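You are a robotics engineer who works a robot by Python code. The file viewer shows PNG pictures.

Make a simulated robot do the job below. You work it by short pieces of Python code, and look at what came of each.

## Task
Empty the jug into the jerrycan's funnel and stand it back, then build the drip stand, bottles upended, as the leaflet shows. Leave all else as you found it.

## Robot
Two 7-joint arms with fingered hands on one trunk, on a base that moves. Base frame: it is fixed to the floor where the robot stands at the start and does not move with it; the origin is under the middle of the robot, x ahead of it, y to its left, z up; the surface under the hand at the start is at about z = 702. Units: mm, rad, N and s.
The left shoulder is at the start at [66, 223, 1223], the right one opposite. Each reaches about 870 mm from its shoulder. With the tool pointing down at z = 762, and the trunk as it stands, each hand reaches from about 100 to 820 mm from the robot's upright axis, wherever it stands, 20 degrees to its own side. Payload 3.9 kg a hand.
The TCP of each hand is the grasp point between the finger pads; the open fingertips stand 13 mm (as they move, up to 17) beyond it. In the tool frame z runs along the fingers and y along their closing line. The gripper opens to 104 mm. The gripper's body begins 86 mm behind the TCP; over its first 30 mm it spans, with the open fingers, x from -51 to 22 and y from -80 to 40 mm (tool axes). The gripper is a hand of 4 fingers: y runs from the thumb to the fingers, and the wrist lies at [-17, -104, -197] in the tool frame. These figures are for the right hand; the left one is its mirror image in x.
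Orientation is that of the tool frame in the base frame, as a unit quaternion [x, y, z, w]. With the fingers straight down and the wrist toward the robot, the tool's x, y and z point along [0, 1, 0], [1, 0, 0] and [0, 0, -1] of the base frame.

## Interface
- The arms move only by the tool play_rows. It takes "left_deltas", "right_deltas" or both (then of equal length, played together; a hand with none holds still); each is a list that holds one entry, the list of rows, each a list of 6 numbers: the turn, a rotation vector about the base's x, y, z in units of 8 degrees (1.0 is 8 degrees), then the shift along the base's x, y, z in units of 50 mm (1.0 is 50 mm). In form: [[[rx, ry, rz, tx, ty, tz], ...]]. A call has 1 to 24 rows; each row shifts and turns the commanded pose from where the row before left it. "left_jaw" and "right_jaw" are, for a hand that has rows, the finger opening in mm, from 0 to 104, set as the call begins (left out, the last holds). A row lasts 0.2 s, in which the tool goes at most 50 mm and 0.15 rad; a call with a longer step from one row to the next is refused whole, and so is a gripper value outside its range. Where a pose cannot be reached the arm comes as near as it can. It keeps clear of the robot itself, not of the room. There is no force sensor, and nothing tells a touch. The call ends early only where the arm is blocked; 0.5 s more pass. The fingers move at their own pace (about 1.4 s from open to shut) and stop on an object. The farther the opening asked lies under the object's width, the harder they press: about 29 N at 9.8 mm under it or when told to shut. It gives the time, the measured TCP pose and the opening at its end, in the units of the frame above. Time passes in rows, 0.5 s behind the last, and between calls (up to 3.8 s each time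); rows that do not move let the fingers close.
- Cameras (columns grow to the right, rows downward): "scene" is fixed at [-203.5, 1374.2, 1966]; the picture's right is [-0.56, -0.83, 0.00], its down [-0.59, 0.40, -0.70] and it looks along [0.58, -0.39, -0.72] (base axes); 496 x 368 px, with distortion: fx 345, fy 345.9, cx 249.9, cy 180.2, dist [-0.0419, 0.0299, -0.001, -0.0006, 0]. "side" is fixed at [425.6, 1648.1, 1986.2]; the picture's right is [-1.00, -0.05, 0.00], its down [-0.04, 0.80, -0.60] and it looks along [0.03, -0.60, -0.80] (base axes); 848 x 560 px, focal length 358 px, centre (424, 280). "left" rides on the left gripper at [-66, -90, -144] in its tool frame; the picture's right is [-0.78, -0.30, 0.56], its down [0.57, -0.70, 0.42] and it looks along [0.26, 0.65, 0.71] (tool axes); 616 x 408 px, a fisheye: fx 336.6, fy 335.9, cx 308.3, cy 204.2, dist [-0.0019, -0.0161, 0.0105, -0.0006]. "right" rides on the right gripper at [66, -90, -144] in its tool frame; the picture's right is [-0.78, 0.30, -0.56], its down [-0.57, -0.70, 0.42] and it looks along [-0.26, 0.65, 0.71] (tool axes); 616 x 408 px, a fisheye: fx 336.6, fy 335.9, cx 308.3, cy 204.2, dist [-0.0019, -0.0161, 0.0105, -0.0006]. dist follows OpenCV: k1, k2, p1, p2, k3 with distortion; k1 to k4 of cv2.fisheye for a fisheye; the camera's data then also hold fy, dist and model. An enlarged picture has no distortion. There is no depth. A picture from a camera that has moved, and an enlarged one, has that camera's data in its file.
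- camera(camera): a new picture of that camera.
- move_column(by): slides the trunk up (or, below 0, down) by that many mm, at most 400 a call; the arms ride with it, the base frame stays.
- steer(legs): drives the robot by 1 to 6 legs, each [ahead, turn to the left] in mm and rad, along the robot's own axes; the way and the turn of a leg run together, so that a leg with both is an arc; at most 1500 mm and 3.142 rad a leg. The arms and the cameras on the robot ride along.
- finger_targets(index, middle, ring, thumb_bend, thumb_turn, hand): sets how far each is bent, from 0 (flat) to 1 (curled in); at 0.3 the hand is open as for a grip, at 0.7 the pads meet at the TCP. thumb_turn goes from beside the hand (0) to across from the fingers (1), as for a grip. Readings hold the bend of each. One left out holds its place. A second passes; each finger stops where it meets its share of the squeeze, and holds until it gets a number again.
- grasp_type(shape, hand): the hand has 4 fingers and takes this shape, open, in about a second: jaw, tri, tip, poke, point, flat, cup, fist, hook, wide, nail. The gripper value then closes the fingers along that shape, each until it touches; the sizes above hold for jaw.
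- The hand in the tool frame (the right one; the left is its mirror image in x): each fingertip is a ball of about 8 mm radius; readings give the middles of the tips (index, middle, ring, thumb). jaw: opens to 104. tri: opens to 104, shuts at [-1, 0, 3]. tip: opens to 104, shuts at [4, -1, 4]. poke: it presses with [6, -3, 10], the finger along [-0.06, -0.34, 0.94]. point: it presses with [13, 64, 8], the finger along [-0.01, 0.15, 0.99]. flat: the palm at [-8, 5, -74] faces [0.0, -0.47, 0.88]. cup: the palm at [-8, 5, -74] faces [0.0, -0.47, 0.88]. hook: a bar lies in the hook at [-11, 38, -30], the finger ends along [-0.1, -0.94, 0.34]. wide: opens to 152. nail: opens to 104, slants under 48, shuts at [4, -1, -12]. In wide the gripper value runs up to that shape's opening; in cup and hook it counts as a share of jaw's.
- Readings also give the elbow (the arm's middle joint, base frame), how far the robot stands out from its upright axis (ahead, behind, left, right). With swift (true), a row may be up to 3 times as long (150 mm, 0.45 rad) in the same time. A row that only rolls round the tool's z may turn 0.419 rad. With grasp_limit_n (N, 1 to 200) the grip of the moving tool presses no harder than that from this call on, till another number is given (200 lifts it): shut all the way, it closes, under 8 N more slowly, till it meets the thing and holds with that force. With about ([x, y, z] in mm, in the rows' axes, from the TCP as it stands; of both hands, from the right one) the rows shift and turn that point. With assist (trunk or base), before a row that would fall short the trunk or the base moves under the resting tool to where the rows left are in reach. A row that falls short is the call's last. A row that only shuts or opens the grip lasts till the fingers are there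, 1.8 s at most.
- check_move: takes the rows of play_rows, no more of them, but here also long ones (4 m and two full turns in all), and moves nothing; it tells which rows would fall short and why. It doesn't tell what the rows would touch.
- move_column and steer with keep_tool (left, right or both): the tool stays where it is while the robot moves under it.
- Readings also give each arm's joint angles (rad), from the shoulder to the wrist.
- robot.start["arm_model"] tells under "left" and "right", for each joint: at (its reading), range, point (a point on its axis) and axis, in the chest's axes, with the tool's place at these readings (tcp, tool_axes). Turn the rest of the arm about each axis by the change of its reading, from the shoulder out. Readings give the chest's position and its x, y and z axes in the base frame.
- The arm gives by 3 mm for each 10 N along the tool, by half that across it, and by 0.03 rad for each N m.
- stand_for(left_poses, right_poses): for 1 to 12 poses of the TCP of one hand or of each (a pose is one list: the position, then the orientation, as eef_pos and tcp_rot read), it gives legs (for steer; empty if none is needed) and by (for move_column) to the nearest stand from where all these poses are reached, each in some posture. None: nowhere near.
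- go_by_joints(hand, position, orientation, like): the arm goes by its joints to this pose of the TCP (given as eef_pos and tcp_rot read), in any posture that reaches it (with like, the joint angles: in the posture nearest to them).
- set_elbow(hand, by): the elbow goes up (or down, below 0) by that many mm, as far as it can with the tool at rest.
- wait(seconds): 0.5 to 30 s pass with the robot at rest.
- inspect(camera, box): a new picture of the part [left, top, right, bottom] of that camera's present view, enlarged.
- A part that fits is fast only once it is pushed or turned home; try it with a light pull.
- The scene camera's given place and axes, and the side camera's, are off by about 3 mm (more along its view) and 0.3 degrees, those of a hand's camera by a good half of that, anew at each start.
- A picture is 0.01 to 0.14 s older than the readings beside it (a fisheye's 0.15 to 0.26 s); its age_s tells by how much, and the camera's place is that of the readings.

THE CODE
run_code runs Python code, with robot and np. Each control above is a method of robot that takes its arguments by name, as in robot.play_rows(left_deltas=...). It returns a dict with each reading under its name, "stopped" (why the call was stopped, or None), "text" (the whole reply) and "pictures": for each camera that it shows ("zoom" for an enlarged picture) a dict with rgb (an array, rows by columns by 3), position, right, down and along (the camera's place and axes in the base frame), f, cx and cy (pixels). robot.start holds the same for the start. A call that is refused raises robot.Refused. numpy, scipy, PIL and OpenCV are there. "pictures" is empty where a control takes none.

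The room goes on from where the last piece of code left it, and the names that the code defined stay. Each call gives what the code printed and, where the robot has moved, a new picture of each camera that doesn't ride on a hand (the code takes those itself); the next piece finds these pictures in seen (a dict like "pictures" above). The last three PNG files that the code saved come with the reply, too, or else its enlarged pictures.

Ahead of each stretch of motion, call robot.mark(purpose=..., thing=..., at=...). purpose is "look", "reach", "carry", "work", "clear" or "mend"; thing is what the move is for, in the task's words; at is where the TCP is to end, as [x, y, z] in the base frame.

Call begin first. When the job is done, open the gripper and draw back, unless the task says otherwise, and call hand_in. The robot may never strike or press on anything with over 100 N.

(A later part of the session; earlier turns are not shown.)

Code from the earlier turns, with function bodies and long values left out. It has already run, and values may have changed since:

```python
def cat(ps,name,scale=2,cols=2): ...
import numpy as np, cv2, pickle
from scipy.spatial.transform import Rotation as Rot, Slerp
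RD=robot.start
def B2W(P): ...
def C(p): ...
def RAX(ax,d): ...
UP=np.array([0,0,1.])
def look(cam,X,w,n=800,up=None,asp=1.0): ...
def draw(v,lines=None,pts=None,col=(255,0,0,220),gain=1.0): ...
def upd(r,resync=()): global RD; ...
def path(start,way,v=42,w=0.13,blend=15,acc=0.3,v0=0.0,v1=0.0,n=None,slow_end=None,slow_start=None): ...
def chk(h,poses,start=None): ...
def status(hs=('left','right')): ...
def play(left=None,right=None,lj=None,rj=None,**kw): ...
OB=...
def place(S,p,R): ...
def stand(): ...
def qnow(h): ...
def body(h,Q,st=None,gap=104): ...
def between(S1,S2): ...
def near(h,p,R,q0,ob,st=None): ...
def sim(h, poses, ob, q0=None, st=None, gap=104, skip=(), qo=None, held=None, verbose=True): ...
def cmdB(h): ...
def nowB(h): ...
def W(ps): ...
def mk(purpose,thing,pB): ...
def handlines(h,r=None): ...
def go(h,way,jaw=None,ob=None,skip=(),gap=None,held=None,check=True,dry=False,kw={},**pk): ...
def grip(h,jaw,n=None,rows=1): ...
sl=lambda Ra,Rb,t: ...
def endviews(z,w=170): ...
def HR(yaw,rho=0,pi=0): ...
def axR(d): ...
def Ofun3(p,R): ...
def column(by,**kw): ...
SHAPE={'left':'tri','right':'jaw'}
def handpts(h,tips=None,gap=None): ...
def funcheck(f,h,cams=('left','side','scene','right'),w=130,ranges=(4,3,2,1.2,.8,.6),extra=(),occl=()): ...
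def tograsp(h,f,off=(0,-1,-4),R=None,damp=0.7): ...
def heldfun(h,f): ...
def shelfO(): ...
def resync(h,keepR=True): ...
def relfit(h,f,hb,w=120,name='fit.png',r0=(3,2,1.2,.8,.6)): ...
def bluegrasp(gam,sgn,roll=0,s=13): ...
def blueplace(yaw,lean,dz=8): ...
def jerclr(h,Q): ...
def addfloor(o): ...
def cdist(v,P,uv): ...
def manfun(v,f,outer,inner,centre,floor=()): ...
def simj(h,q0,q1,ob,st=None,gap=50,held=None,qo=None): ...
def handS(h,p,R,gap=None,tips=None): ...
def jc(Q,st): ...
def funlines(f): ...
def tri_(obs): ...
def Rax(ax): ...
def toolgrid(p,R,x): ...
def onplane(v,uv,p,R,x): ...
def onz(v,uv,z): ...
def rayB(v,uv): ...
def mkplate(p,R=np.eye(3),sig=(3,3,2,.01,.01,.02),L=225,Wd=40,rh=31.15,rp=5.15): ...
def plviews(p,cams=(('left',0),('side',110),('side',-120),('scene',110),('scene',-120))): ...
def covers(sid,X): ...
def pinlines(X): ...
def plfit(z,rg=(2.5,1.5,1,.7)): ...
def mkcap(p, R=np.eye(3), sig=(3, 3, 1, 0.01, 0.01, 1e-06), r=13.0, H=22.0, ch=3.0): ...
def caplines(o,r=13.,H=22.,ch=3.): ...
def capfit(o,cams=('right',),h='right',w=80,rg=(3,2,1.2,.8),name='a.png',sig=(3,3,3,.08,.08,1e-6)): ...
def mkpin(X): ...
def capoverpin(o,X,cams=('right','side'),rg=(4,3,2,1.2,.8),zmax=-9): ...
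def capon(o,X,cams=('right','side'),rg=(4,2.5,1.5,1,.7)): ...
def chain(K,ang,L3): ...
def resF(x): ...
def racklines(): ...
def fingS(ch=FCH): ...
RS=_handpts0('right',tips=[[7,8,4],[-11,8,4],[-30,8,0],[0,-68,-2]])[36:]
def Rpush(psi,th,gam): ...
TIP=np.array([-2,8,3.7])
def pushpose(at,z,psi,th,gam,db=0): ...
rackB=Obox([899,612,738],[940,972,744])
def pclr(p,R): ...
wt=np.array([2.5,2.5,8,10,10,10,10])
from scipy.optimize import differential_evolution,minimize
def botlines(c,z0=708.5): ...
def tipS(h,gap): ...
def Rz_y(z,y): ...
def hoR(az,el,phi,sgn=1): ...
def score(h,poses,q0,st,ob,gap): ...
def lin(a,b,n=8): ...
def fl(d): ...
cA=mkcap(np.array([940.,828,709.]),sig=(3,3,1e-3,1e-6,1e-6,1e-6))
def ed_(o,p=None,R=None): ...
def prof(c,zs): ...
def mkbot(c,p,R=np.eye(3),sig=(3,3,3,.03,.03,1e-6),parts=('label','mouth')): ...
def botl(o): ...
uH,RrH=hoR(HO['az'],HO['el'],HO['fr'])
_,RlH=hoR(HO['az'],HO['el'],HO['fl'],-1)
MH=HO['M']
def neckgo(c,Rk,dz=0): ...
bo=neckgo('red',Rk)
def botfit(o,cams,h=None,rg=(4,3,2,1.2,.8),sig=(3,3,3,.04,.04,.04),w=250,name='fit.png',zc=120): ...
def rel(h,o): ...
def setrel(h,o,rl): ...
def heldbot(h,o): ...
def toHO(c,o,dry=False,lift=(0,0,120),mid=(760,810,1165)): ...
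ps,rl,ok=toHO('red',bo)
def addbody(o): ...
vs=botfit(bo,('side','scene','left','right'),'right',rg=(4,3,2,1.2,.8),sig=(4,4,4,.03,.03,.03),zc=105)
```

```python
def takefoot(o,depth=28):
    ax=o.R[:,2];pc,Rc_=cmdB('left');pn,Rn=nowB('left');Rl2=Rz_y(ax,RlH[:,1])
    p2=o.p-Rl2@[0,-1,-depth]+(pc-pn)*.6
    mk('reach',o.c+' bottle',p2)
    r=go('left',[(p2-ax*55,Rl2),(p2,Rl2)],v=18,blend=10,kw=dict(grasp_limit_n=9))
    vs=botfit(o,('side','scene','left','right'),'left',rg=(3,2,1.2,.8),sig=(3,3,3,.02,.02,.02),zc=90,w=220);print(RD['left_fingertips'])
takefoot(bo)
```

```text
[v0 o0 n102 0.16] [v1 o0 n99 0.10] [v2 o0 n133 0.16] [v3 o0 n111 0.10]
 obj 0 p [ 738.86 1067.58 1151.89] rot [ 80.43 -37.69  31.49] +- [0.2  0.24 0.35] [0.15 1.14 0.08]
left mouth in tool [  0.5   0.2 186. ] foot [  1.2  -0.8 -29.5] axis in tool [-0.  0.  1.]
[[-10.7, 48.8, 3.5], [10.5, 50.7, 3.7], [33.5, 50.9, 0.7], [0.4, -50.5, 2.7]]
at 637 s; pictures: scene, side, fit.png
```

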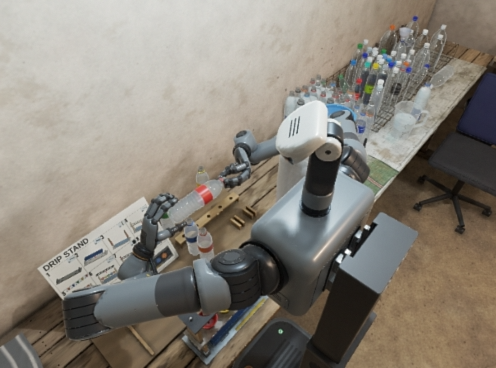

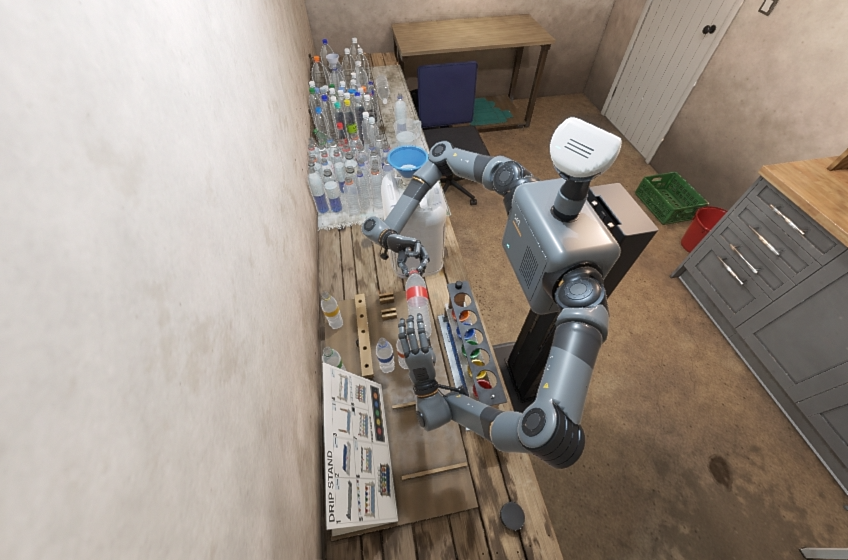

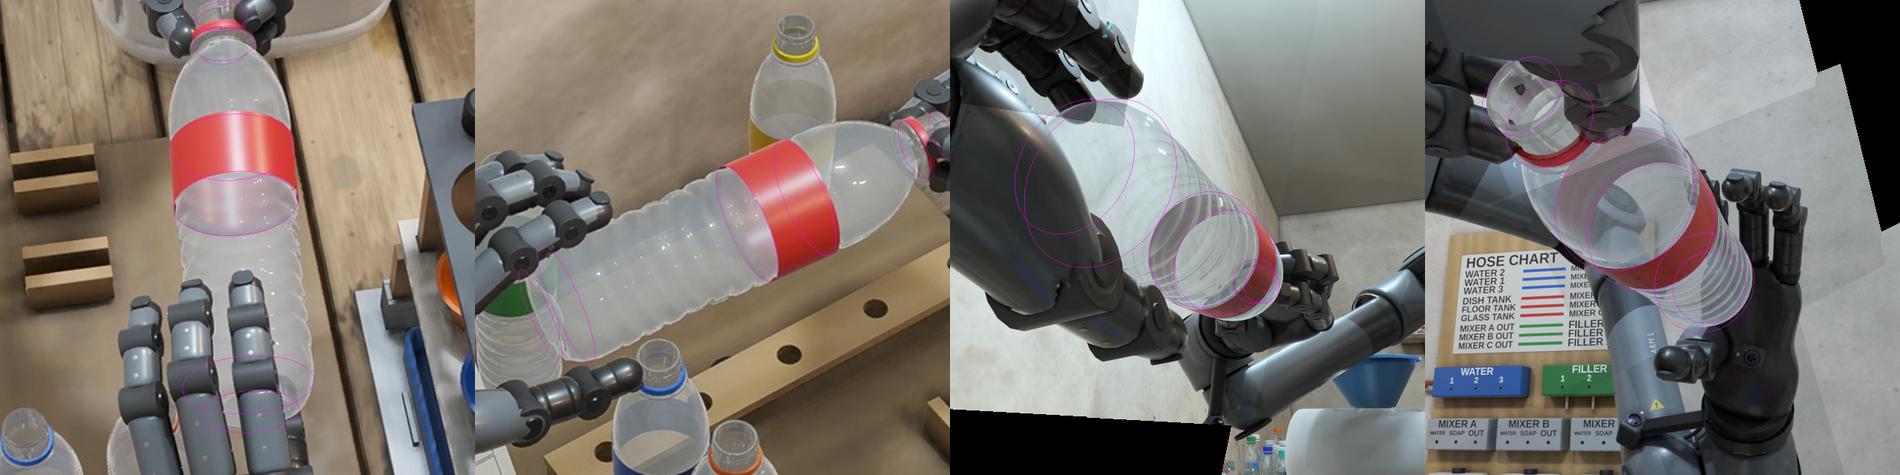

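```python
r=upd(robot.finger_targets(index=.7,middle=.7,thumb_bend=.7,hand='left'));print(RD['left_fingertips'],RD['left_bend'])
FCH={'i':[(12,29,-79),(10,31,-33.5),(8,18.5,-9.8),(7.4,7.8,4.1)],'m':[(-10,32.5,-77),(-10.5,33.5,-31.8),(-11,19.5,-9),(-11,8,4.2)],'r':[(-32,29,-79),(-31.5,32.9,-34.6),(-30.3,20.4,-10.5),(-30,8,1.4)]}
FS=fingS(FCH);OB_red_gone=lambda P:np.full(P.shape[:-1],999.)
def pclr(p,R):
    F=place(FS,p,R);H=place(RS,p,R);A_=np.r_[F,H]
    f=lambda o,S:(o(S[:,:3])-S[:,3]).min()
    return np.array([f(rackB,F),(F[:,2]-F[:,3]).min()-709.3,f(rackB,H),min(f(OB['cleatL'],A_),f(OB['plate'],A_)),f(OB['b_blue'],A_),f(OB['b_orange'],A_),min(f(OB['b_green'],A_),f(OB['b_yellow'],A_))])
for psi in (0,10,20):
    print('psi',psi)
    for at in (888,902,915,930,942,950,956):
        best=None
        for th0 in (35,50,62):
            fn=lambda x:np.minimum(pclr(*pushpose(at,x[0],psi,x[1],x[2]))/wt,2.5)
            s=minimize(lambda x:-fn(x).min()-.02*fn(x).mean(),[722,th0,0],method='Nelder-Mead',options=dict(initial_simplex=np.array([722,th0,0])+np.r_[np.zeros((1,3)),np.diag([2,6,4])],maxfev=200,xatol=.1))
            if s.x[0]<730 and (best is None or s.fun<best.fun): best=s
        if best is not None: x=best.x;print('  ',at,x.round(1),pclr(*pushpose(at,x[0],psi,x[1],x[2])).round(1))
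st=stand();SHAPE['right']='tri'
for cp in ((968,826),(968,834)):
  for dz in (0,-30):
    for yaw,tilt in ((65,12),(70,16),(75,20),(80,20),(70,24),(80,26)):
        Rk=RAX([0,1,0],-tilt)@HR(yaw);pk=np.array([*cp,721.])-Rk@[-.7,-1,3.5]
        S=handS('right',pk,Rk,tips=np.array([[9,27,4],[-11.5,27,4],[-30,-7,-54],[0,-28,3]]));cl=[round(float((o_(S[:,:3])-S[:,3]).min())) for o_ in (rackB,OB['b_yellow'],OB['b_green'])]+[round(float((S[:,2]-S[:,3]).min()-709))]
        o=near('right',pk,Rk,[1.01,.45,-1.85,.45,-.16,.59,1.03],OB,st=(st[0],st[1],st[2]+dz,st[3]));print(cp,dz,yaw,tilt,cl,(o[1:4],o[5].round(2).tolist()) if o else None)
```

```text
[[-10.5, 41.5, 5.8], [10.5, 41.1, 6.3], [33.5, 50.9, 0.7], [-3.5, -26.1, 6.4]] [0.42, 0.44, 0.38, 0.65, 0.98]
psi 0
   888 [726.   36.2  -0.7] [ 7.8  7.8 24.  69.3 31.  47.6 94.7]
   902 [723.7  47.   -2. ] [ 5.4  5.4 32.3 68.9 24.9 42.5 93.7]
   915 [723.   48.    0.2] [ 5.1  5.1 35.6 68.5 30.9 53.7 85.2]
   930 [723.3  53.1   1.8] [ 4.1  4.1 35.8 67.5 34.  55.2 79.1]
   942 [723.7  57.8   3.1] [ 3.2  3.2 25.1 66.8 36.  54.5 74.6]
   950 [728.6  66.2   2. ] [ 1.6  1.6 19.6 67.5 31.6 38.8 76.6]
   956 [722.   35.4   0.3] [-10.7   4.   25.7  89.1  49.6  98.6  44.1]
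psi 10
   888 [725.7  36.1  -4.4] [ 6.5  7.  23.5 57.7 31.  56.5 96.2]
   902 [723.6  48.   -1. ] [ 5.5  5.5 32.7 54.4 42.  55.  96.1]
   915 [722.8  48.3   1. ] [ 4.9  4.9 35.5 55.5 44.8 64.7 88.9]
   930 [724.5  56.2  -0.2] [ 4.1  4.1 34.  56.5 40.9 55.6 83.9]
   942 [723.3  58.4   5.1] [ 2.7  2.7 21.6 56.6 50.9 71.6 81.3]
   950 [723.9  61.6   8.3] [ 1.3  1.3 14.  57.9 52.2 78.3 76.4]
   956 [727.9  67.7   7.2] [ 0.6  0.6 10.1 60.5 50.4 69.3 72.4]
psi 20
   888 [725.2  36.9  -2.8] [ 6.3  6.8 23.5 43.5 48.  68.4 89.7]
   902 [723.9  49.5   2.1] [ 5.8  5.8 33.6 37.7 65.9 76.3 97.1]
   915 [722.7  49.    1.7] [ 4.7  4.7 35.4 42.8 59.3 77.2 85.2]
   930 [724.6  56.9  -0.2] [ 4.   4.  29.1 46.5 54.6 69.3 78.3]
   942 [723.2  60.    7.4] [ 1.7  1.7 15.6 48.4 63.5 87.4 77.7]
   950 [724.5  64.    8.3] [ 0.2  0.2  8.6 52.6 61.7 89.3 76.1]
   956 [726.8  67.9   8.2] [-0.5 -0.5  4.  56.5 59.9 86.9 72.3]
(968, 826) 0 65 12 [-1, 38, 34, 2] None
(968, 826) 0 70 16 [-1, 41, 36, 2] ((np.float64(0.03), 68, 'b_yellow'), [0.97, 0.2, -2.54, 0.36, 1.07, 0.53, 0.61])
(968, 826) 0 75 20 [-1, 45, 38, 2] ((np.float64(0.16), 70, 'b_yellow'), [0.94, 0.21, -2.41, 0.33, 0.94, 0.54, 0.52])
(968, 826) 0 80 20 [1, 40, 39, 2] None
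(968, 826) 0 70 24 [-5, 59, 39, 0] ((np.float64(0.35), 85, 'jer'), [0.75, 0.28, -1.46, 0.39, -0.01, 0.41, 0.57])
(968, 826) 0 80 26 [-2, 54, 42, 1] ((np.float64(0.19), 79, 'b_yellow'), [0.81, 0.21, -1.79, 0.23, 0.24, 0.54, 0.48])
(968, 826) -30 65 12 [-1, 38, 34, 2] ((np.float64(0.47), 63, 'b_yellow'), [0.9, 0.39, -1.73, 0.51, -0.07, 0.43, 1.1])
(968, 826) -30 70 16 [-1, 41, 36, 2] ((np.float64(0.5), 57, 'jer'), [0.88, 0.41, -1.68, 0.54, -0.08, 0.42, 0.95])
(968, 826) -30 75 20 [-1, 45, 38, 2] ((np.float64(0.53), 52, 'jer'), [0.86, 0.42, -1.64, 0.57, -0.1, 0.42, 0.82])
(968, 826) -30 80 20 [1, 40, 39, 2] ((np.float64(0.44), 62, 'b_yellow'), [0.88, 0.38, -1.7, 0.48, -0.1, 0.51, 0.8])
(968, 826) -30 70 24 [-5, 59, 39, 0] ((np.float64(0.66), 33, 'jer'), [0.76, 0.47, -1.44, 0.7, -0.14, 0.28, 0.7])
(968, 826) -30 80 26 [-2, 54, 42, 1] ((np.float64(0.6), 41, 'jer'), [0.81, 0.45, -1.55, 0.63, -0.13, 0.38, 0.63])
(968, 834) 0 65 12 [-1, 41, 27, 2] None
(968, 834) 0 70 16 [-1, 45, 29, 2] ((np.float64(0.03), 69, 'b_yellow'), [0.98, 0.18, -2.54, 0.36, 1.08, 0.52, 0.62])
(968, 834) 0 75 20 [-1, 48, 32, 2] ((np.float64(0.12), 71, 'b_yellow'), [0.95, 0.19, -2.44, 0.34, 0.98, 0.53, 0.51])
(968, 834) 0 80 20 [1, 43, 33, 2] None
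(968, 834) 0 70 24 [-5, 62, 33, 0] ((np.float64(0.34), 89, 'b_yellow'), [0.75, 0.26, -1.46, 0.38, -0.01, 0.4, 0.58])
(968, 834) 0 80 26 [-2, 56, 37, 1] ((np.float64(0.2), 80, 'b_yellow'), [0.82, 0.2, -1.83, 0.24, 0.29, 0.53, 0.47])
(968, 834) -30 65 12 [-1, 41, 27, 2] ((np.float64(0.47), 64, 'b_yellow'), [0.9, 0.38, -1.73, 0.5, -0.07, 0.42, 1.11])
(968, 834) -30 70 16 [-1, 45, 29, 2] ((np.float64(0.5), 61, 'jer'), [0.88, 0.39, -1.68, 0.53, -0.08, 0.41, 0.96])
(968, 834) -30 75 20 [-1, 48, 32, 2] ((np.float64(0.53), 56, 'jer'), [0.86, 0.41, -1.64, 0.56, -0.1, 0.41, 0.83])
(968, 834) -30 80 20 [1, 43, 33, 2] ((np.float64(0.44), 63, 'b_yellow'), [0.89, 0.37, -1.7, 0.47, -0.1, 0.5, 0.81])
(968, 834) -30 70 24 [-5, 62, 33, 0] ((np.float64(0.66), 37, 'jer'), [0.76, 0.45, -1.44, 0.69, -0.14, 0.27, 0.71])
(968, 834) -30 80 26 [-2, 56, 37, 1] ((np.float64(0.59), 45, 'jer'), [0.82, 0.44, -1.55, 0.63, -0.13, 0.37, 0.64])
at 638 s; pictures: scene, side
```

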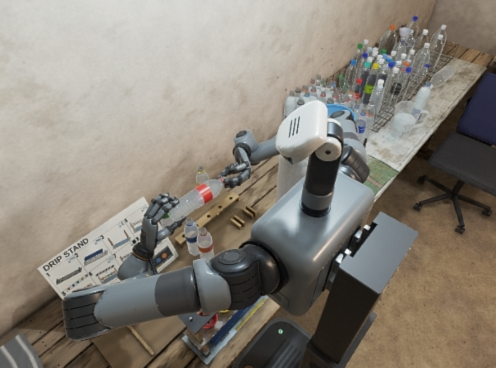

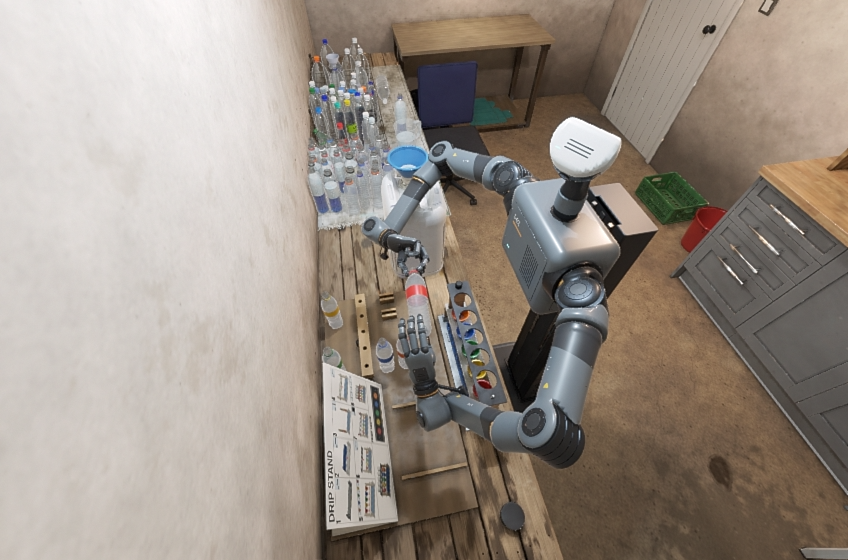

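```python
bo.p=bo.p+nowB('left')[1]@[0,7,0]
vs=botfit(bo,('side','scene','left','right'),'left',rg=(5,3,2,1.2,.8),sig=(5,5,5,.04,.04,.04),zc=90,w=220)
pn,Rn=nowB('left');vv=[look(c,B2W(pn+Rn@[0,0,-15]),140,640,up=UP) for c in('scene','left','side')]
cat([draw(v,handlines('left')+botl(bo),gain=1.3,col=(255,0,255,130)) for v in vv],'a.png',1,3)
```

```text
[v0 o0 n105 0.20] [v1 o0 n100 0.15] [v2 o0 n132 0.14] [v3 o0 n113 0.09]
 obj 0 p [ 738.66 1067.17 1162.39] rot [ 83.17 -38.91  31.29] +- [0.2  0.24 0.37] [0.23 2.23 0.08]
left mouth in tool [  1.1   0.6 187. ] foot [ -1.7   9.4 -28.3] axis in tool [ 0.01 -0.04  1.  ]
at 638 s; pictures: fit.png, a.png
```

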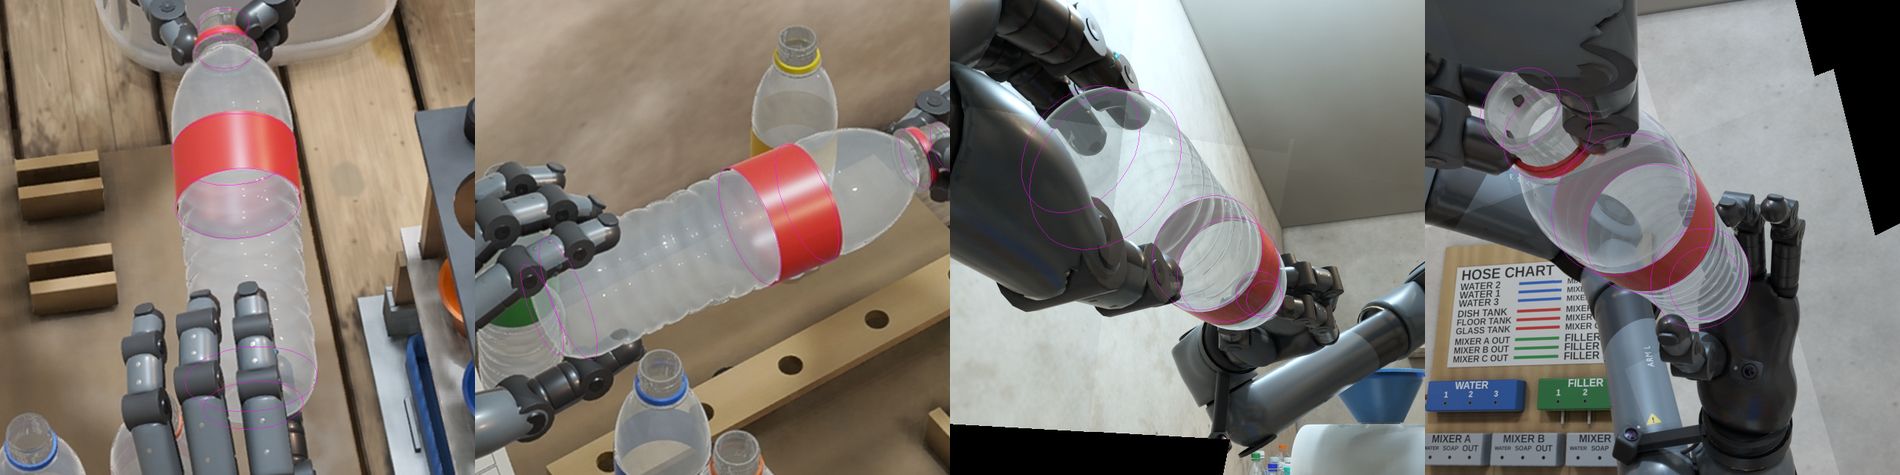

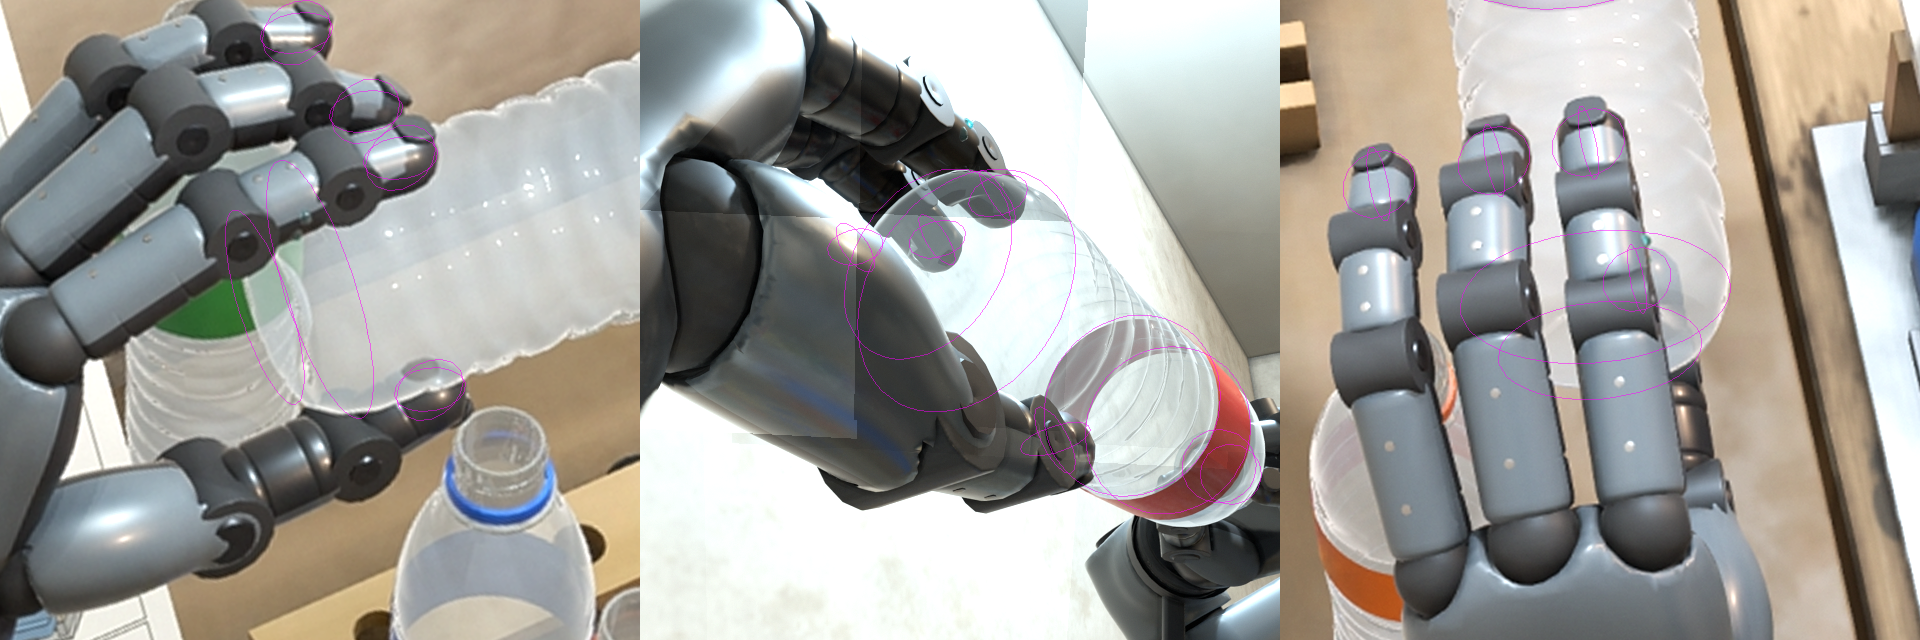

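```python
PSI=4
KEY=[(883,790,30,0),(884,743,32,0),(888,728,37,-1),(894,725,42,-1),(902,723.8,47,-1),(915,723.3,50,0.5),(930,723.6,54,1.5),(942,724.2,59,3),(949,725.5,63,3.5)]
KP=[pushpose(a_,z,PSI,th,g) for a_,z,th,g in KEY]
for k,(p,R) in zip(KEY,KP): print(k,pclr(p,R).round(1))
P_mid=pushpose(881,830,PSI,28,0);ax=bo.R[:,2]
pc,Rc_=cmdB('right');SHAPE['right']='tri'
w=[(pc+ax*45+[0,0,0],Rc_),((800,790,1060),sl(Rc_,P_mid[1],.6)),(P_mid[0]+[-10,-5,90],P_mid[1]),P_mid]
psr=path(cmdB('right'),[(np.array(p,float),R) for p,R in w],v=38,blend=30,slow_start=(25,15))
Q=sim('right',psr,OB,gap=56);print(jerclr('right',Q).min())
Q2=sim('right',path(P_mid,KP,v=10),OB,q0=Q[-1],gap=10,skip=('rack','table'))
pl_,Rl_c=cmdB('left');Hb=heldbot('left',bo);RWL=HR(192);PWL=np.array([725,1325,1165.])
w=[(pl_-ax*20,Rl_c),((735,1150,1185),sl(Rl_c,RWL,.55)),(PWL,RWL)]
psl=path(cmdB('left'),[(np.array(p,float),R) for p,R in w],v=30,w=.11,blend=40)
dl=3;psl=[cmdB('left')]*dl+psl
Ql=sim('left',psl,OB,gap=60,held=Hb);n=max(len(psl),len(psr));print(len(psl),len(psr))
print([round(float(between(place(Hb,*psl[min(i,len(psl)-1)]),body('right',Q[min(i,len(Q)-1)],gap=56)[0][0]))) for i in range(n)])
print(chk('right',W(psr[:24]))[:60]);print(chk('left',W(psl[-24:]))[:60])
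```

```text
(883, 790, 30, 0) [39.8 72.  81.1 91.  44.9 54.  95.6]
(884, 743, 32, 0) [ 5.7 25.  36.4 67.5 40.6 53.3 95.9]
(888, 728, 37, -1) [ 5.8  9.8 26.7 64.3 34.7 51.6 96.7]
(894, 725, 42, -1) [ 5.3  6.9 28.7 63.5 33.7 52.1 96. ]
(902, 723.8, 47, -1) [ 4.8  5.7 32.5 63.1 33.2 49.4 94.5]
(915, 723.3, 50, 0.5) [ 4.7  4.8 36.6 62.7 36.2 54.4 88.3]
(930, 723.6, 54, 1.5) [ 4.   4.1 35.1 62.9 37.7 56.8 82.7]
(942, 724.2, 59, 3) [ 2.9  2.8 24.4 62.8 40.1 56.7 78.7]
(949, 725.5, 63, 3.5) [ 1.8  1.1 18.5 63.6 40.6 54.1 77.2]
right n=20 err 0.0 margin 0.45(q6@2) arm 56 jer@2 hand 51 b_blue@19 other 176 self 215 qend [ 1.23  0.55 -1.74  0.94 -1.35  1.12  0.52]
56.09188997965926
right n=19 err 0.0 margin 0.62(q3@18) arm 48 b_blue@11 hand 34 b_blue@12 other 202 self 203 qend [ 1.08  0.35 -1.94  0.71 -1.79  0.38  0.93]
left n=26 err 0.0 margin 0.03(q6@18) arm 148 plate@0 hand 137 plate@1 other 167 self 252 held 112 plate@19 qend [ 1.92  1.55 -2.17  1.48 -0.95  1.9   0.29]
26 20
[14, 18, 25, 30, 40, 56, 75, 96, 119, 143, 162, 179, 195, 208, 222, 242, 264, 284, 307, 330, 353, 376, 398, 416, 427, 431]
every row is in reach
right fingertips at the last pose, as 
every row is in reach
left fingertips at the last pose, as n
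at 638 s; pictures: scene, side
```

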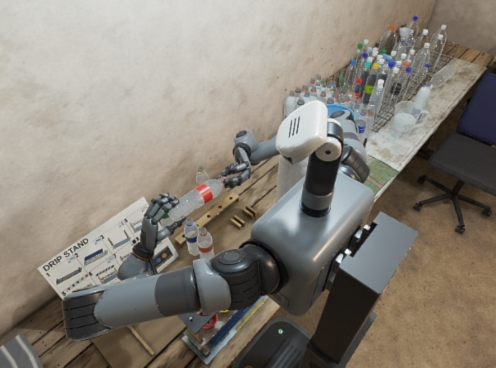

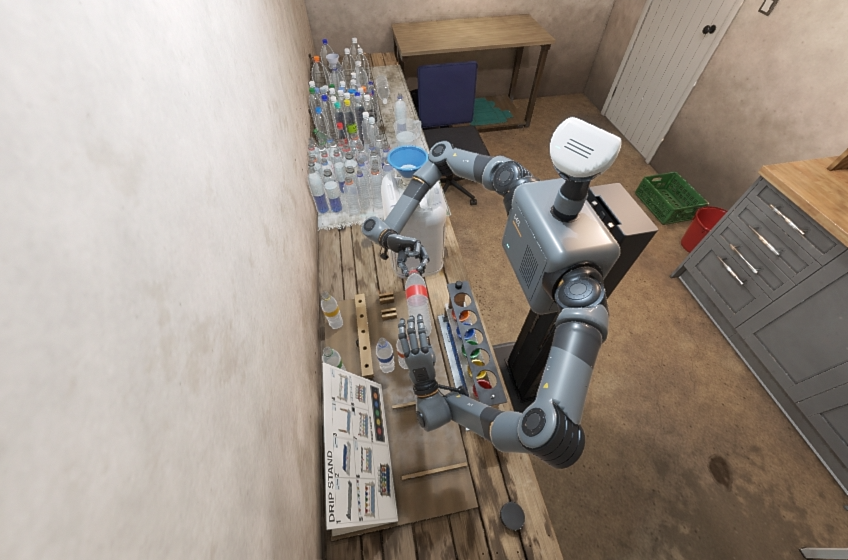

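```python
RWL=HR(205);PWL=np.array([715,1320,1105.])
w=[(pl_-ax*15,Rl_c),((730,1120,1150),sl(Rl_c,RWL,.6)),(PWL,RWL)]
psl=[cmdB('left')]*3+path(cmdB('left'),[(np.array(p,float),R) for p,R in w],v=32,w=.115,blend=40)
Ql=sim('left',psl,OB,gap=60,held=Hb);t=chk('left',W(psl[-24:]));print(len(psl),t[:40])
mk('clear','red bottle',psr[2][0])
r=grip('right',56)
vs=botfit(bo,('side','scene','left'),'left',rg=(7,5,3,2,1.2,.8),sig=(5,5,5,.06,.06,.06),zc=100,w=240);print(RD['left_fingertips'])
```

```text
left n=24 err 0.0 margin 0.25(q6@18) arm 148 plate@0 hand 137 plate@1 other 167 self 252 held 89 plate@17 qend [ 1.8   1.57 -2.19  1.51 -0.86  1.71  0.44]
24 every row is in reach
left fingertips at
right gap 55.8 tips [[9.8, 36.5, 4.2], [-10.6, 35.6, 3.4], [-30.3, -6.3, -53.7], [0.0, -36.9, 3.0]] bend [0.48, 0.49, 0.95, 0.49, 1.0]
[v0 o0 n115 0.39] [v1 o0 n102 0.28] [v2 o0 n136 0.22]
 obj 0 p [ 739.05 1066.63 1164.31] rot [ 83.34 -39.21  31.6 ] +- [0.22 0.27 0.39] [0.31 3.27 0.08]
left mouth in tool [  1.9   1.2 187.3] foot [ -2.   11.3 -28. ] axis in tool [ 0.02 -0.05  1.  ]
[[-10.5, 41.5, 5.8], [11.0, 39.9, 7.4], [33.5, 50.9, 0.7], [-4.0, -24.2, 5.4]]
at 639 s; pictures: scene, side, fit.png
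```

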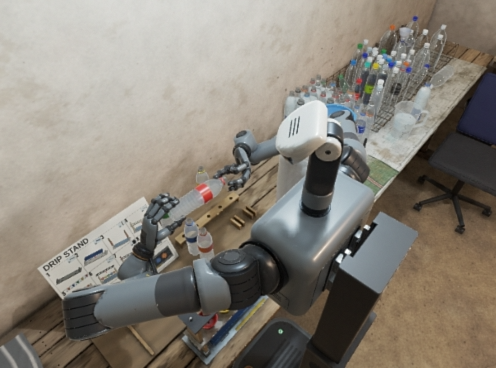

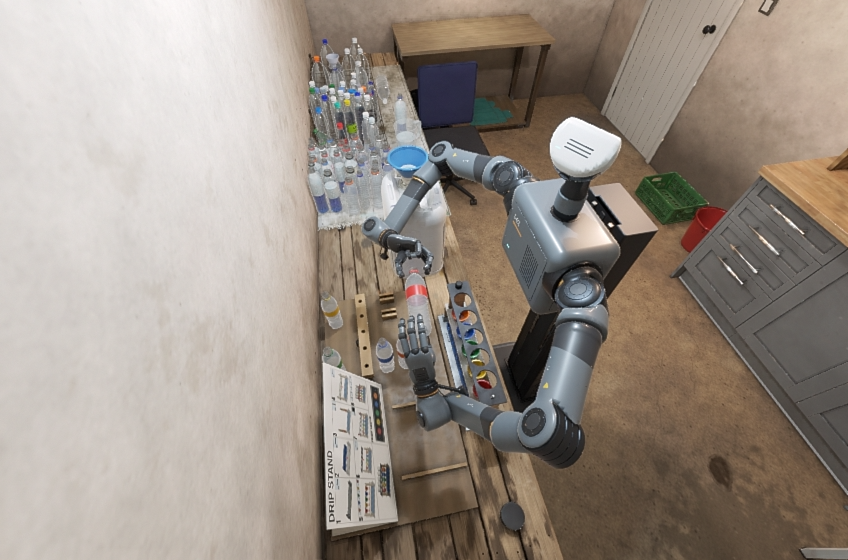

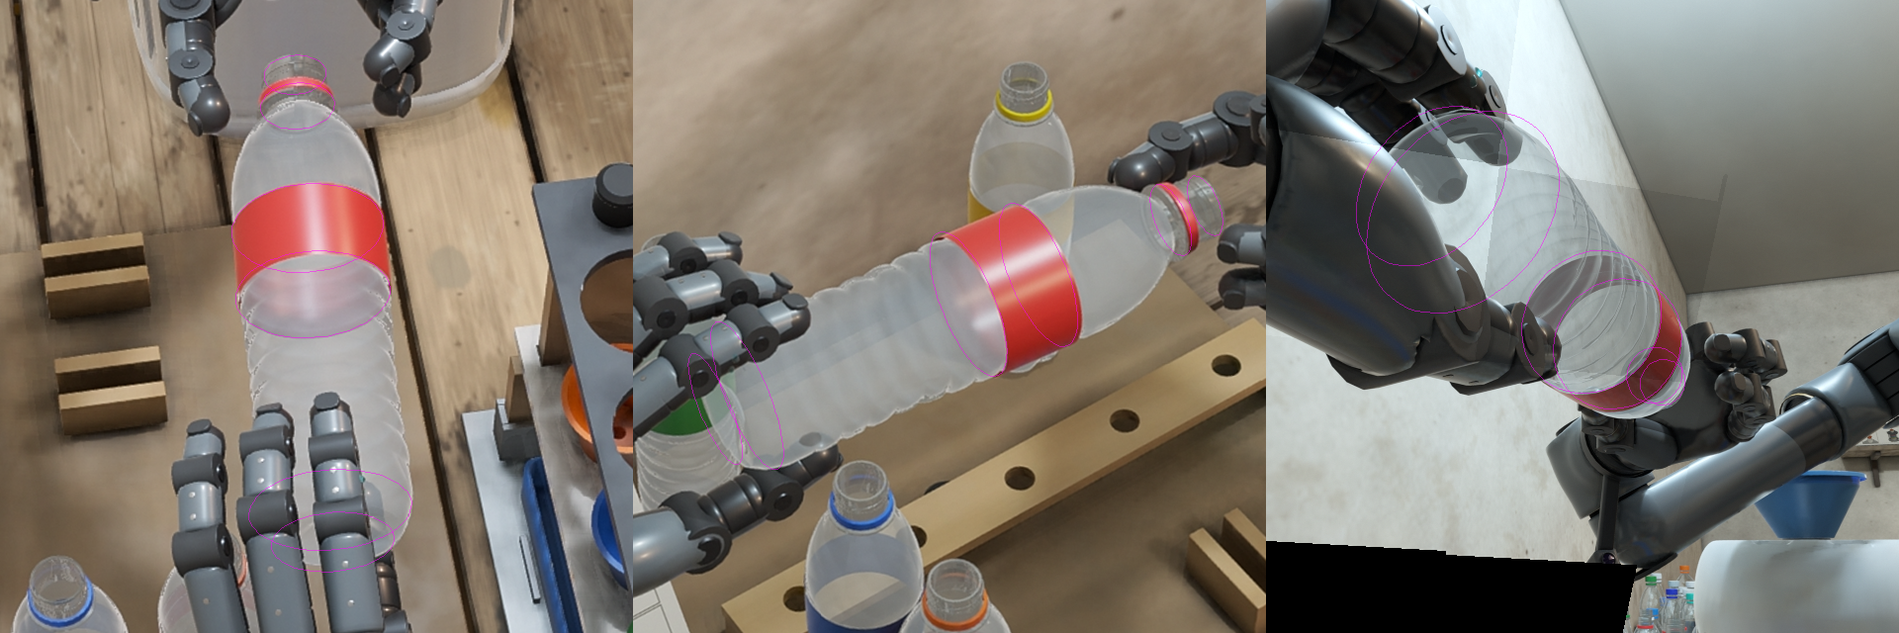

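```python
rlL=rel('left',bo)
mk('mend','black cap under the rack',KP[4][0])
r=play(left=W(psl),right=W(psr))
r=upd(robot.finger_targets(index=.7,middle=.7,ring=.7,thumb_bend=.2,thumb_turn=1.0,hand='right'));SHAPE['right']='jaw'
status();print(RD['left_fingertips'],RD['right_fingertips'])
setrel('left',bo,rlL);vs=botfit(bo,('side','scene','left'),'left',rg=(7,5,3,2,1.2,.8),sig=(5,5,5,.06,.06,.06),zc=100,w=240)
```

```text
left B [ 714.66 1319.43 1103.5 ] err [-0.34 -0.57 -1.5 ] [0.16 0.02 0.12] gap 52.8 q [ 1.76  1.57 -2.15  1.51 -0.87  1.71  0.45] elb [ 498.85 1398.49 1419.4 ]
right B [884.94 822.32 838.4 ] err [-1.51  2.54  1.38] [ 0.21  0.07 -0.29] gap 74.2 q [ 1.23  0.55 -1.75  0.94 -1.33  1.11  0.52] elb [ 670.64  640.31 1242.3 ]
t 645.8 chest [ 307.29  922.63 1313.3 ] base [76.5, 966.9, 0.261]
[[-10.5, 41.5, 5.8], [11.0, 39.9, 7.4], [33.5, 50.9, 0.7], [-4.0, -24.2, 5.4]] [[9.1, 23.5, 7.1], [-10.8, 25.0, 7.1], [-29.9, -3.9, -41.9], [1.8, -65.2, 0.2]]
[v2 o0 n136 0.12]
 obj 0 p [ 698.21 1312.26 1127.86] rot [-79.7  156.55  -0.51] +- [0.75 0.73 1.05] [0.28 0.23 3.33]
left mouth in tool [  0.7   1.8 190.5] foot [ -0.6  17.9 -24.4] axis in tool [ 0.01 -0.07  1.  ]
at 646 s; pictures: scene, side, fit.png
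```

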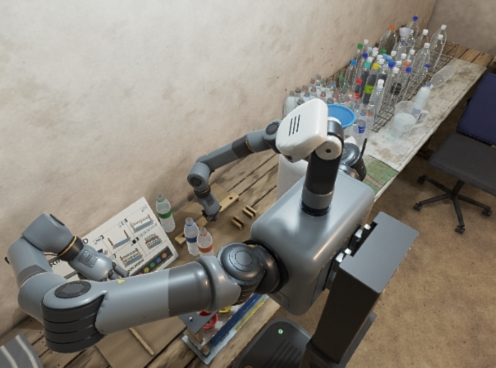

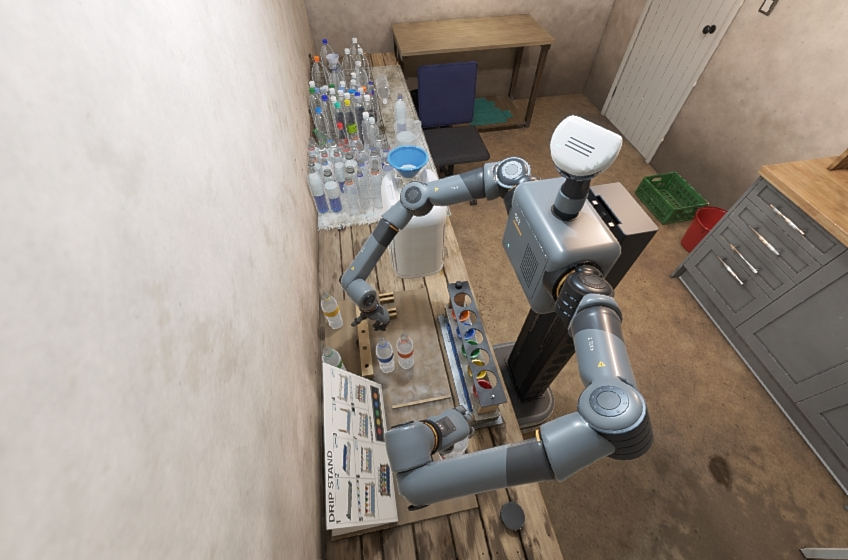

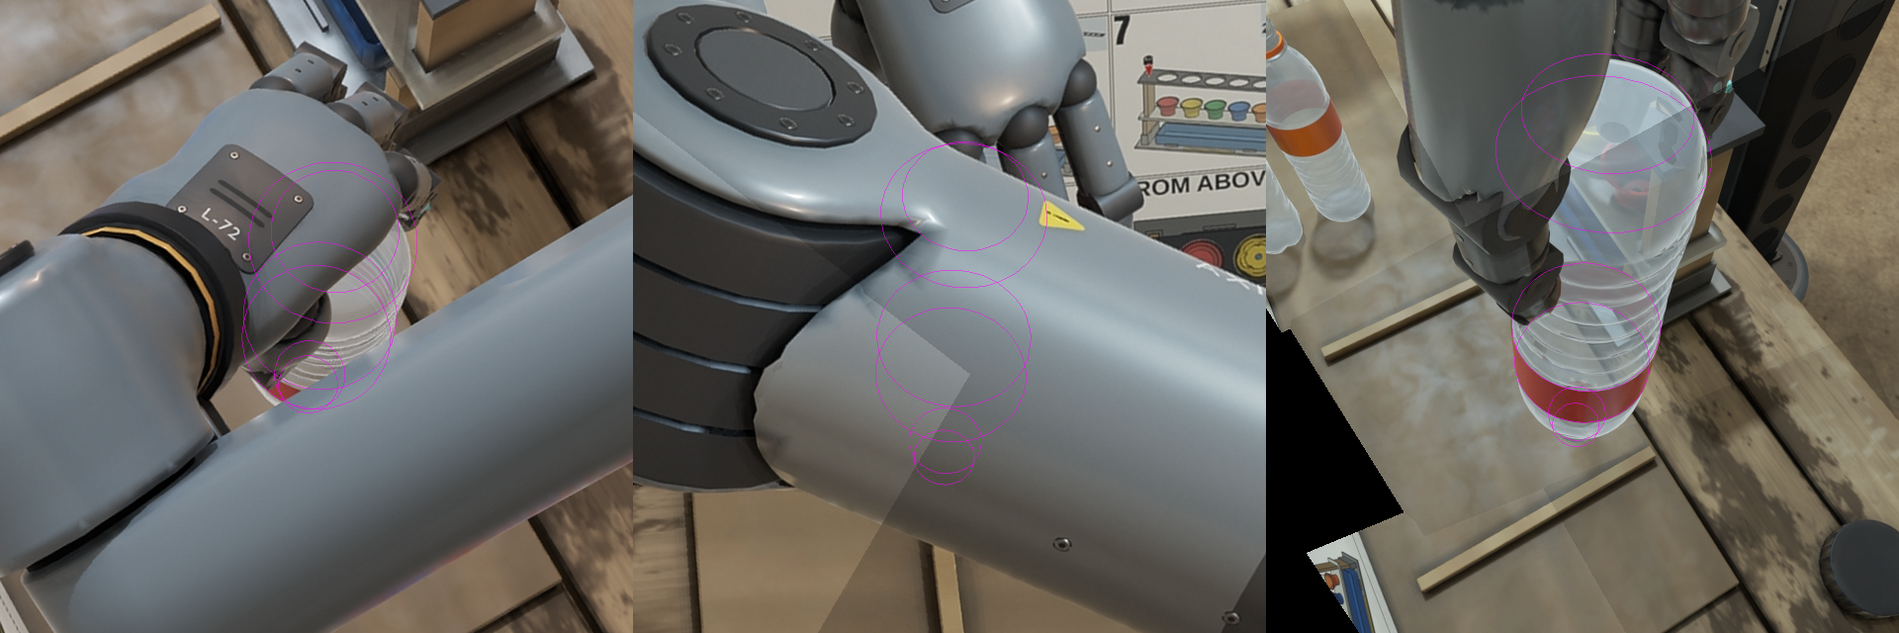

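```python
off=np.array([1.5,-1.5,0])
ps=[cmdB('right')]*2+path(cmdB('right'),[(p+off,R) for p,R in KP[:5]],v=12,w=.07,blend=5,slow_end=(22,5))
r=play(right=W(ps));status(('right',));pn,Rn=nowB('right');print(pclr(pn,Rn).round(1),RD['right_fingertips'],'tip',pn+Rn@TIP,RD['left_fingertips'])
vs=[look(c,B2W(np.array([910,826,725.])),130,640,up=UP) for c in('right','side','scene')]
cat([draw(v,handlines('right')+caplines(cA)+racklines(),gain=1.6,col=(255,0,0,110)) for v in vs],'a.png',1,3)
```

```text
right B [903.5  820.28 733.6 ] err [-2.88  0.58  1.39] [0.1  0.07 0.02] gap 62.1 q [ 1.08  0.38 -1.87  0.76 -1.56  0.67  0.67] elb [ 654.47  668.95 1183.9 ]
t 650.5 chest [ 306.75  922.56 1313.4 ] base [76.4, 966.9, 0.261]
[ 3.5  7.1 33.5 62.3 34.7 50.2 94.5] [[6.6, 7.8, 4.5], [-11.2, 8.8, 4.2], [-28.9, -2.9, -15.1], [1.2, -69.0, -2.1]] tip [900.61 821.95 725.2 ] [[-10.5, 41.5, 5.8], [11.0, 39.9, 7.4], [33.5, 50.9, 0.7], [-4.0, -24.2, 5.4]]
at 650 s; pictures: scene, side, a.png
```

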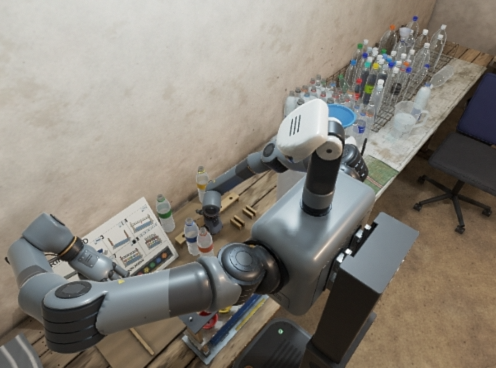

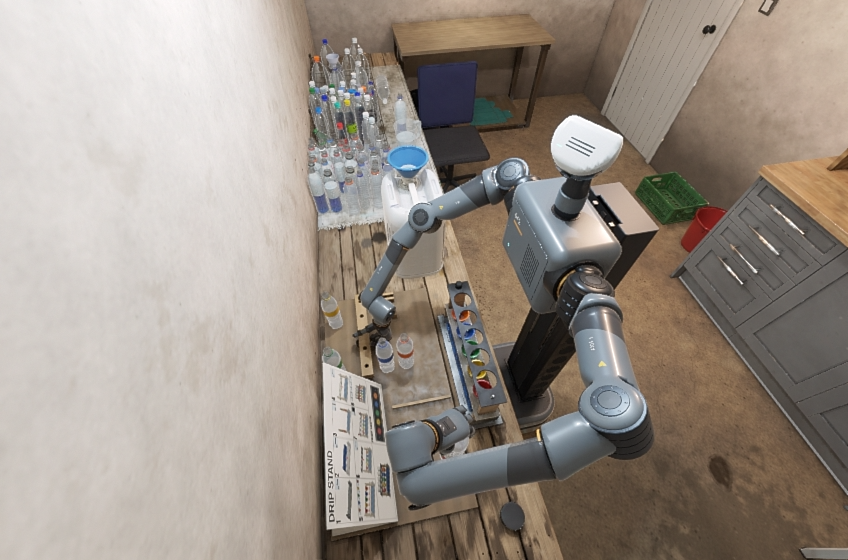

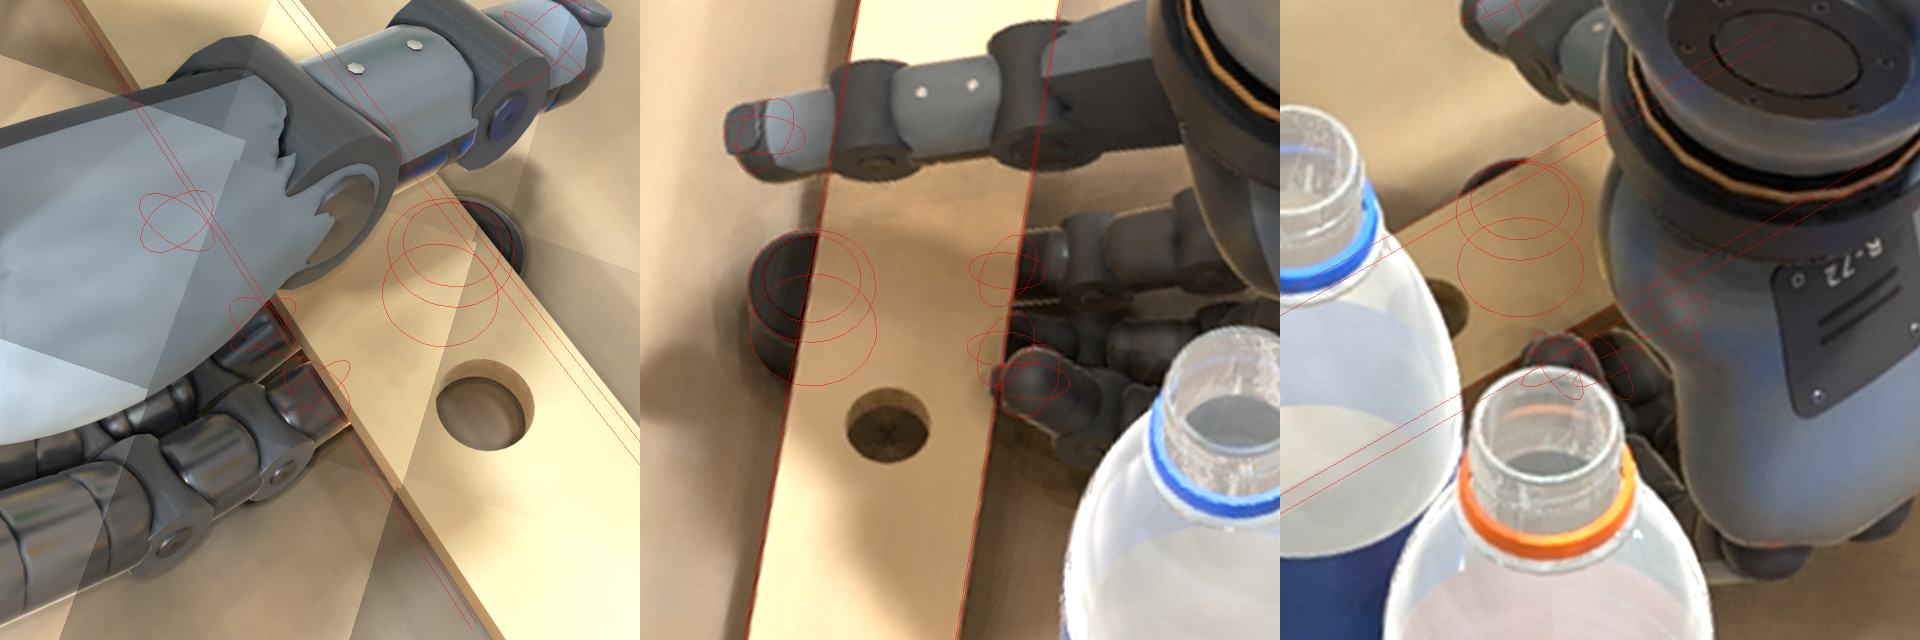

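```python
pc,Rc_=cmdB('right')
ps=path(cmdB('right'),[(pc+[-18,0,1],Rc_)],v=8)
r=play(right=W(ps+[ps[-1]]*4));print(RD['right_fingertips'],RD['right_bend']);status(('right',))
```

```text
[[6.6, 7.8, 4.5], [-11.2, 8.8, 4.2], [-30.2, 4.7, -2.6], [0.8, -68.0, -1.7]] [0.7, 0.7, 0.71, 0.19, 0.97]
right B [888.58 821.21 733.7 ] err [0.21 1.5  0.49] [ 0.17  0.07 -0.13] gap 62.3 q [ 1.1   0.42 -1.91  0.85 -1.61  0.65  0.77] elb [ 654.58  661.51 1192.4 ]
t 653.0 chest [ 306.66  922.17 1313.2 ] base [76.5, 966.9, 0.261]
at 653 s; pictures: scene, side
```

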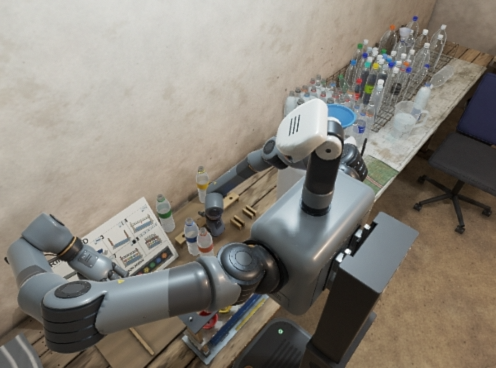

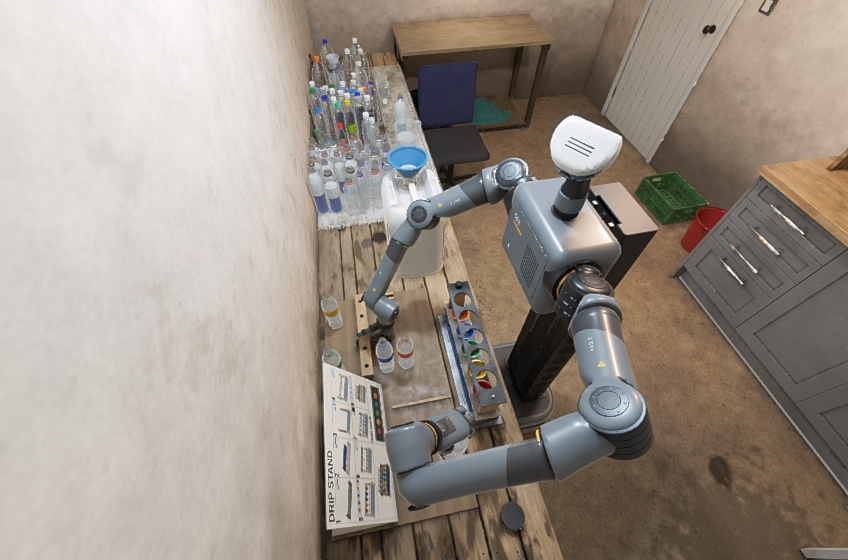

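```python
r=upd(robot.wait(seconds=0.6));print(RD['right_fingertips'])
if RD['right_fingertips'][2][1]>6.8:
    off=np.array([1.5,-2.0,-.3])
    ps=path(cmdB('right'),[(p+off,R) for p,R in KP[4:]],v=5,w=.03,blend=3,slow_end=(6,2.5))
    mk('mend','black cap under the rack',ps[-1][0])
    r=play(right=W(ps));status(('right',));pn,Rn=nowB('right');print(pclr(pn,Rn).round(1),RD['right_fingertips'],'tip',pn+Rn@TIP)
    cA.p=np.array([966.,826,709])
    vs=[look(c,B2W(np.array([940,826,725.])),130,640,up=UP) for c in('right','side','scene')]
    cat([draw(v,handlines('right')+caplines(cA)+racklines(),gain=1.6,col=(255,0,0,110)) for v in vs],'a.png',1,3)
```

```text
[[6.6, 7.8, 4.5], [-11.2, 8.8, 4.2], [-30.6, 7.8, -0.4], [0.8, -68.0, -1.7]]
right B [948.22 823.19 736.  ] err [-2.79  1.54  2.13] [0.29 0.21 0.11] gap 63.8 q [ 1.07  0.36 -1.94  0.71 -1.77  0.37  0.9 ] elb [ 651.74  678.7  1178.7 ]
t 658.2 chest [ 306.95  922.51 1312.5 ] base [76.5, 966.9, 0.261]
[ 0.3  3.2 20.2 63.  42.  55.6 77. ] [[7.7, 10.1, 4.5], [-11.1, 7.2, 3.6], [-30.4, 8.5, 0.5], [0.8, -68.0, -1.7]] tip [947.67 825.73 727.35]
at 658 s; pictures: scene, side, a.png
```

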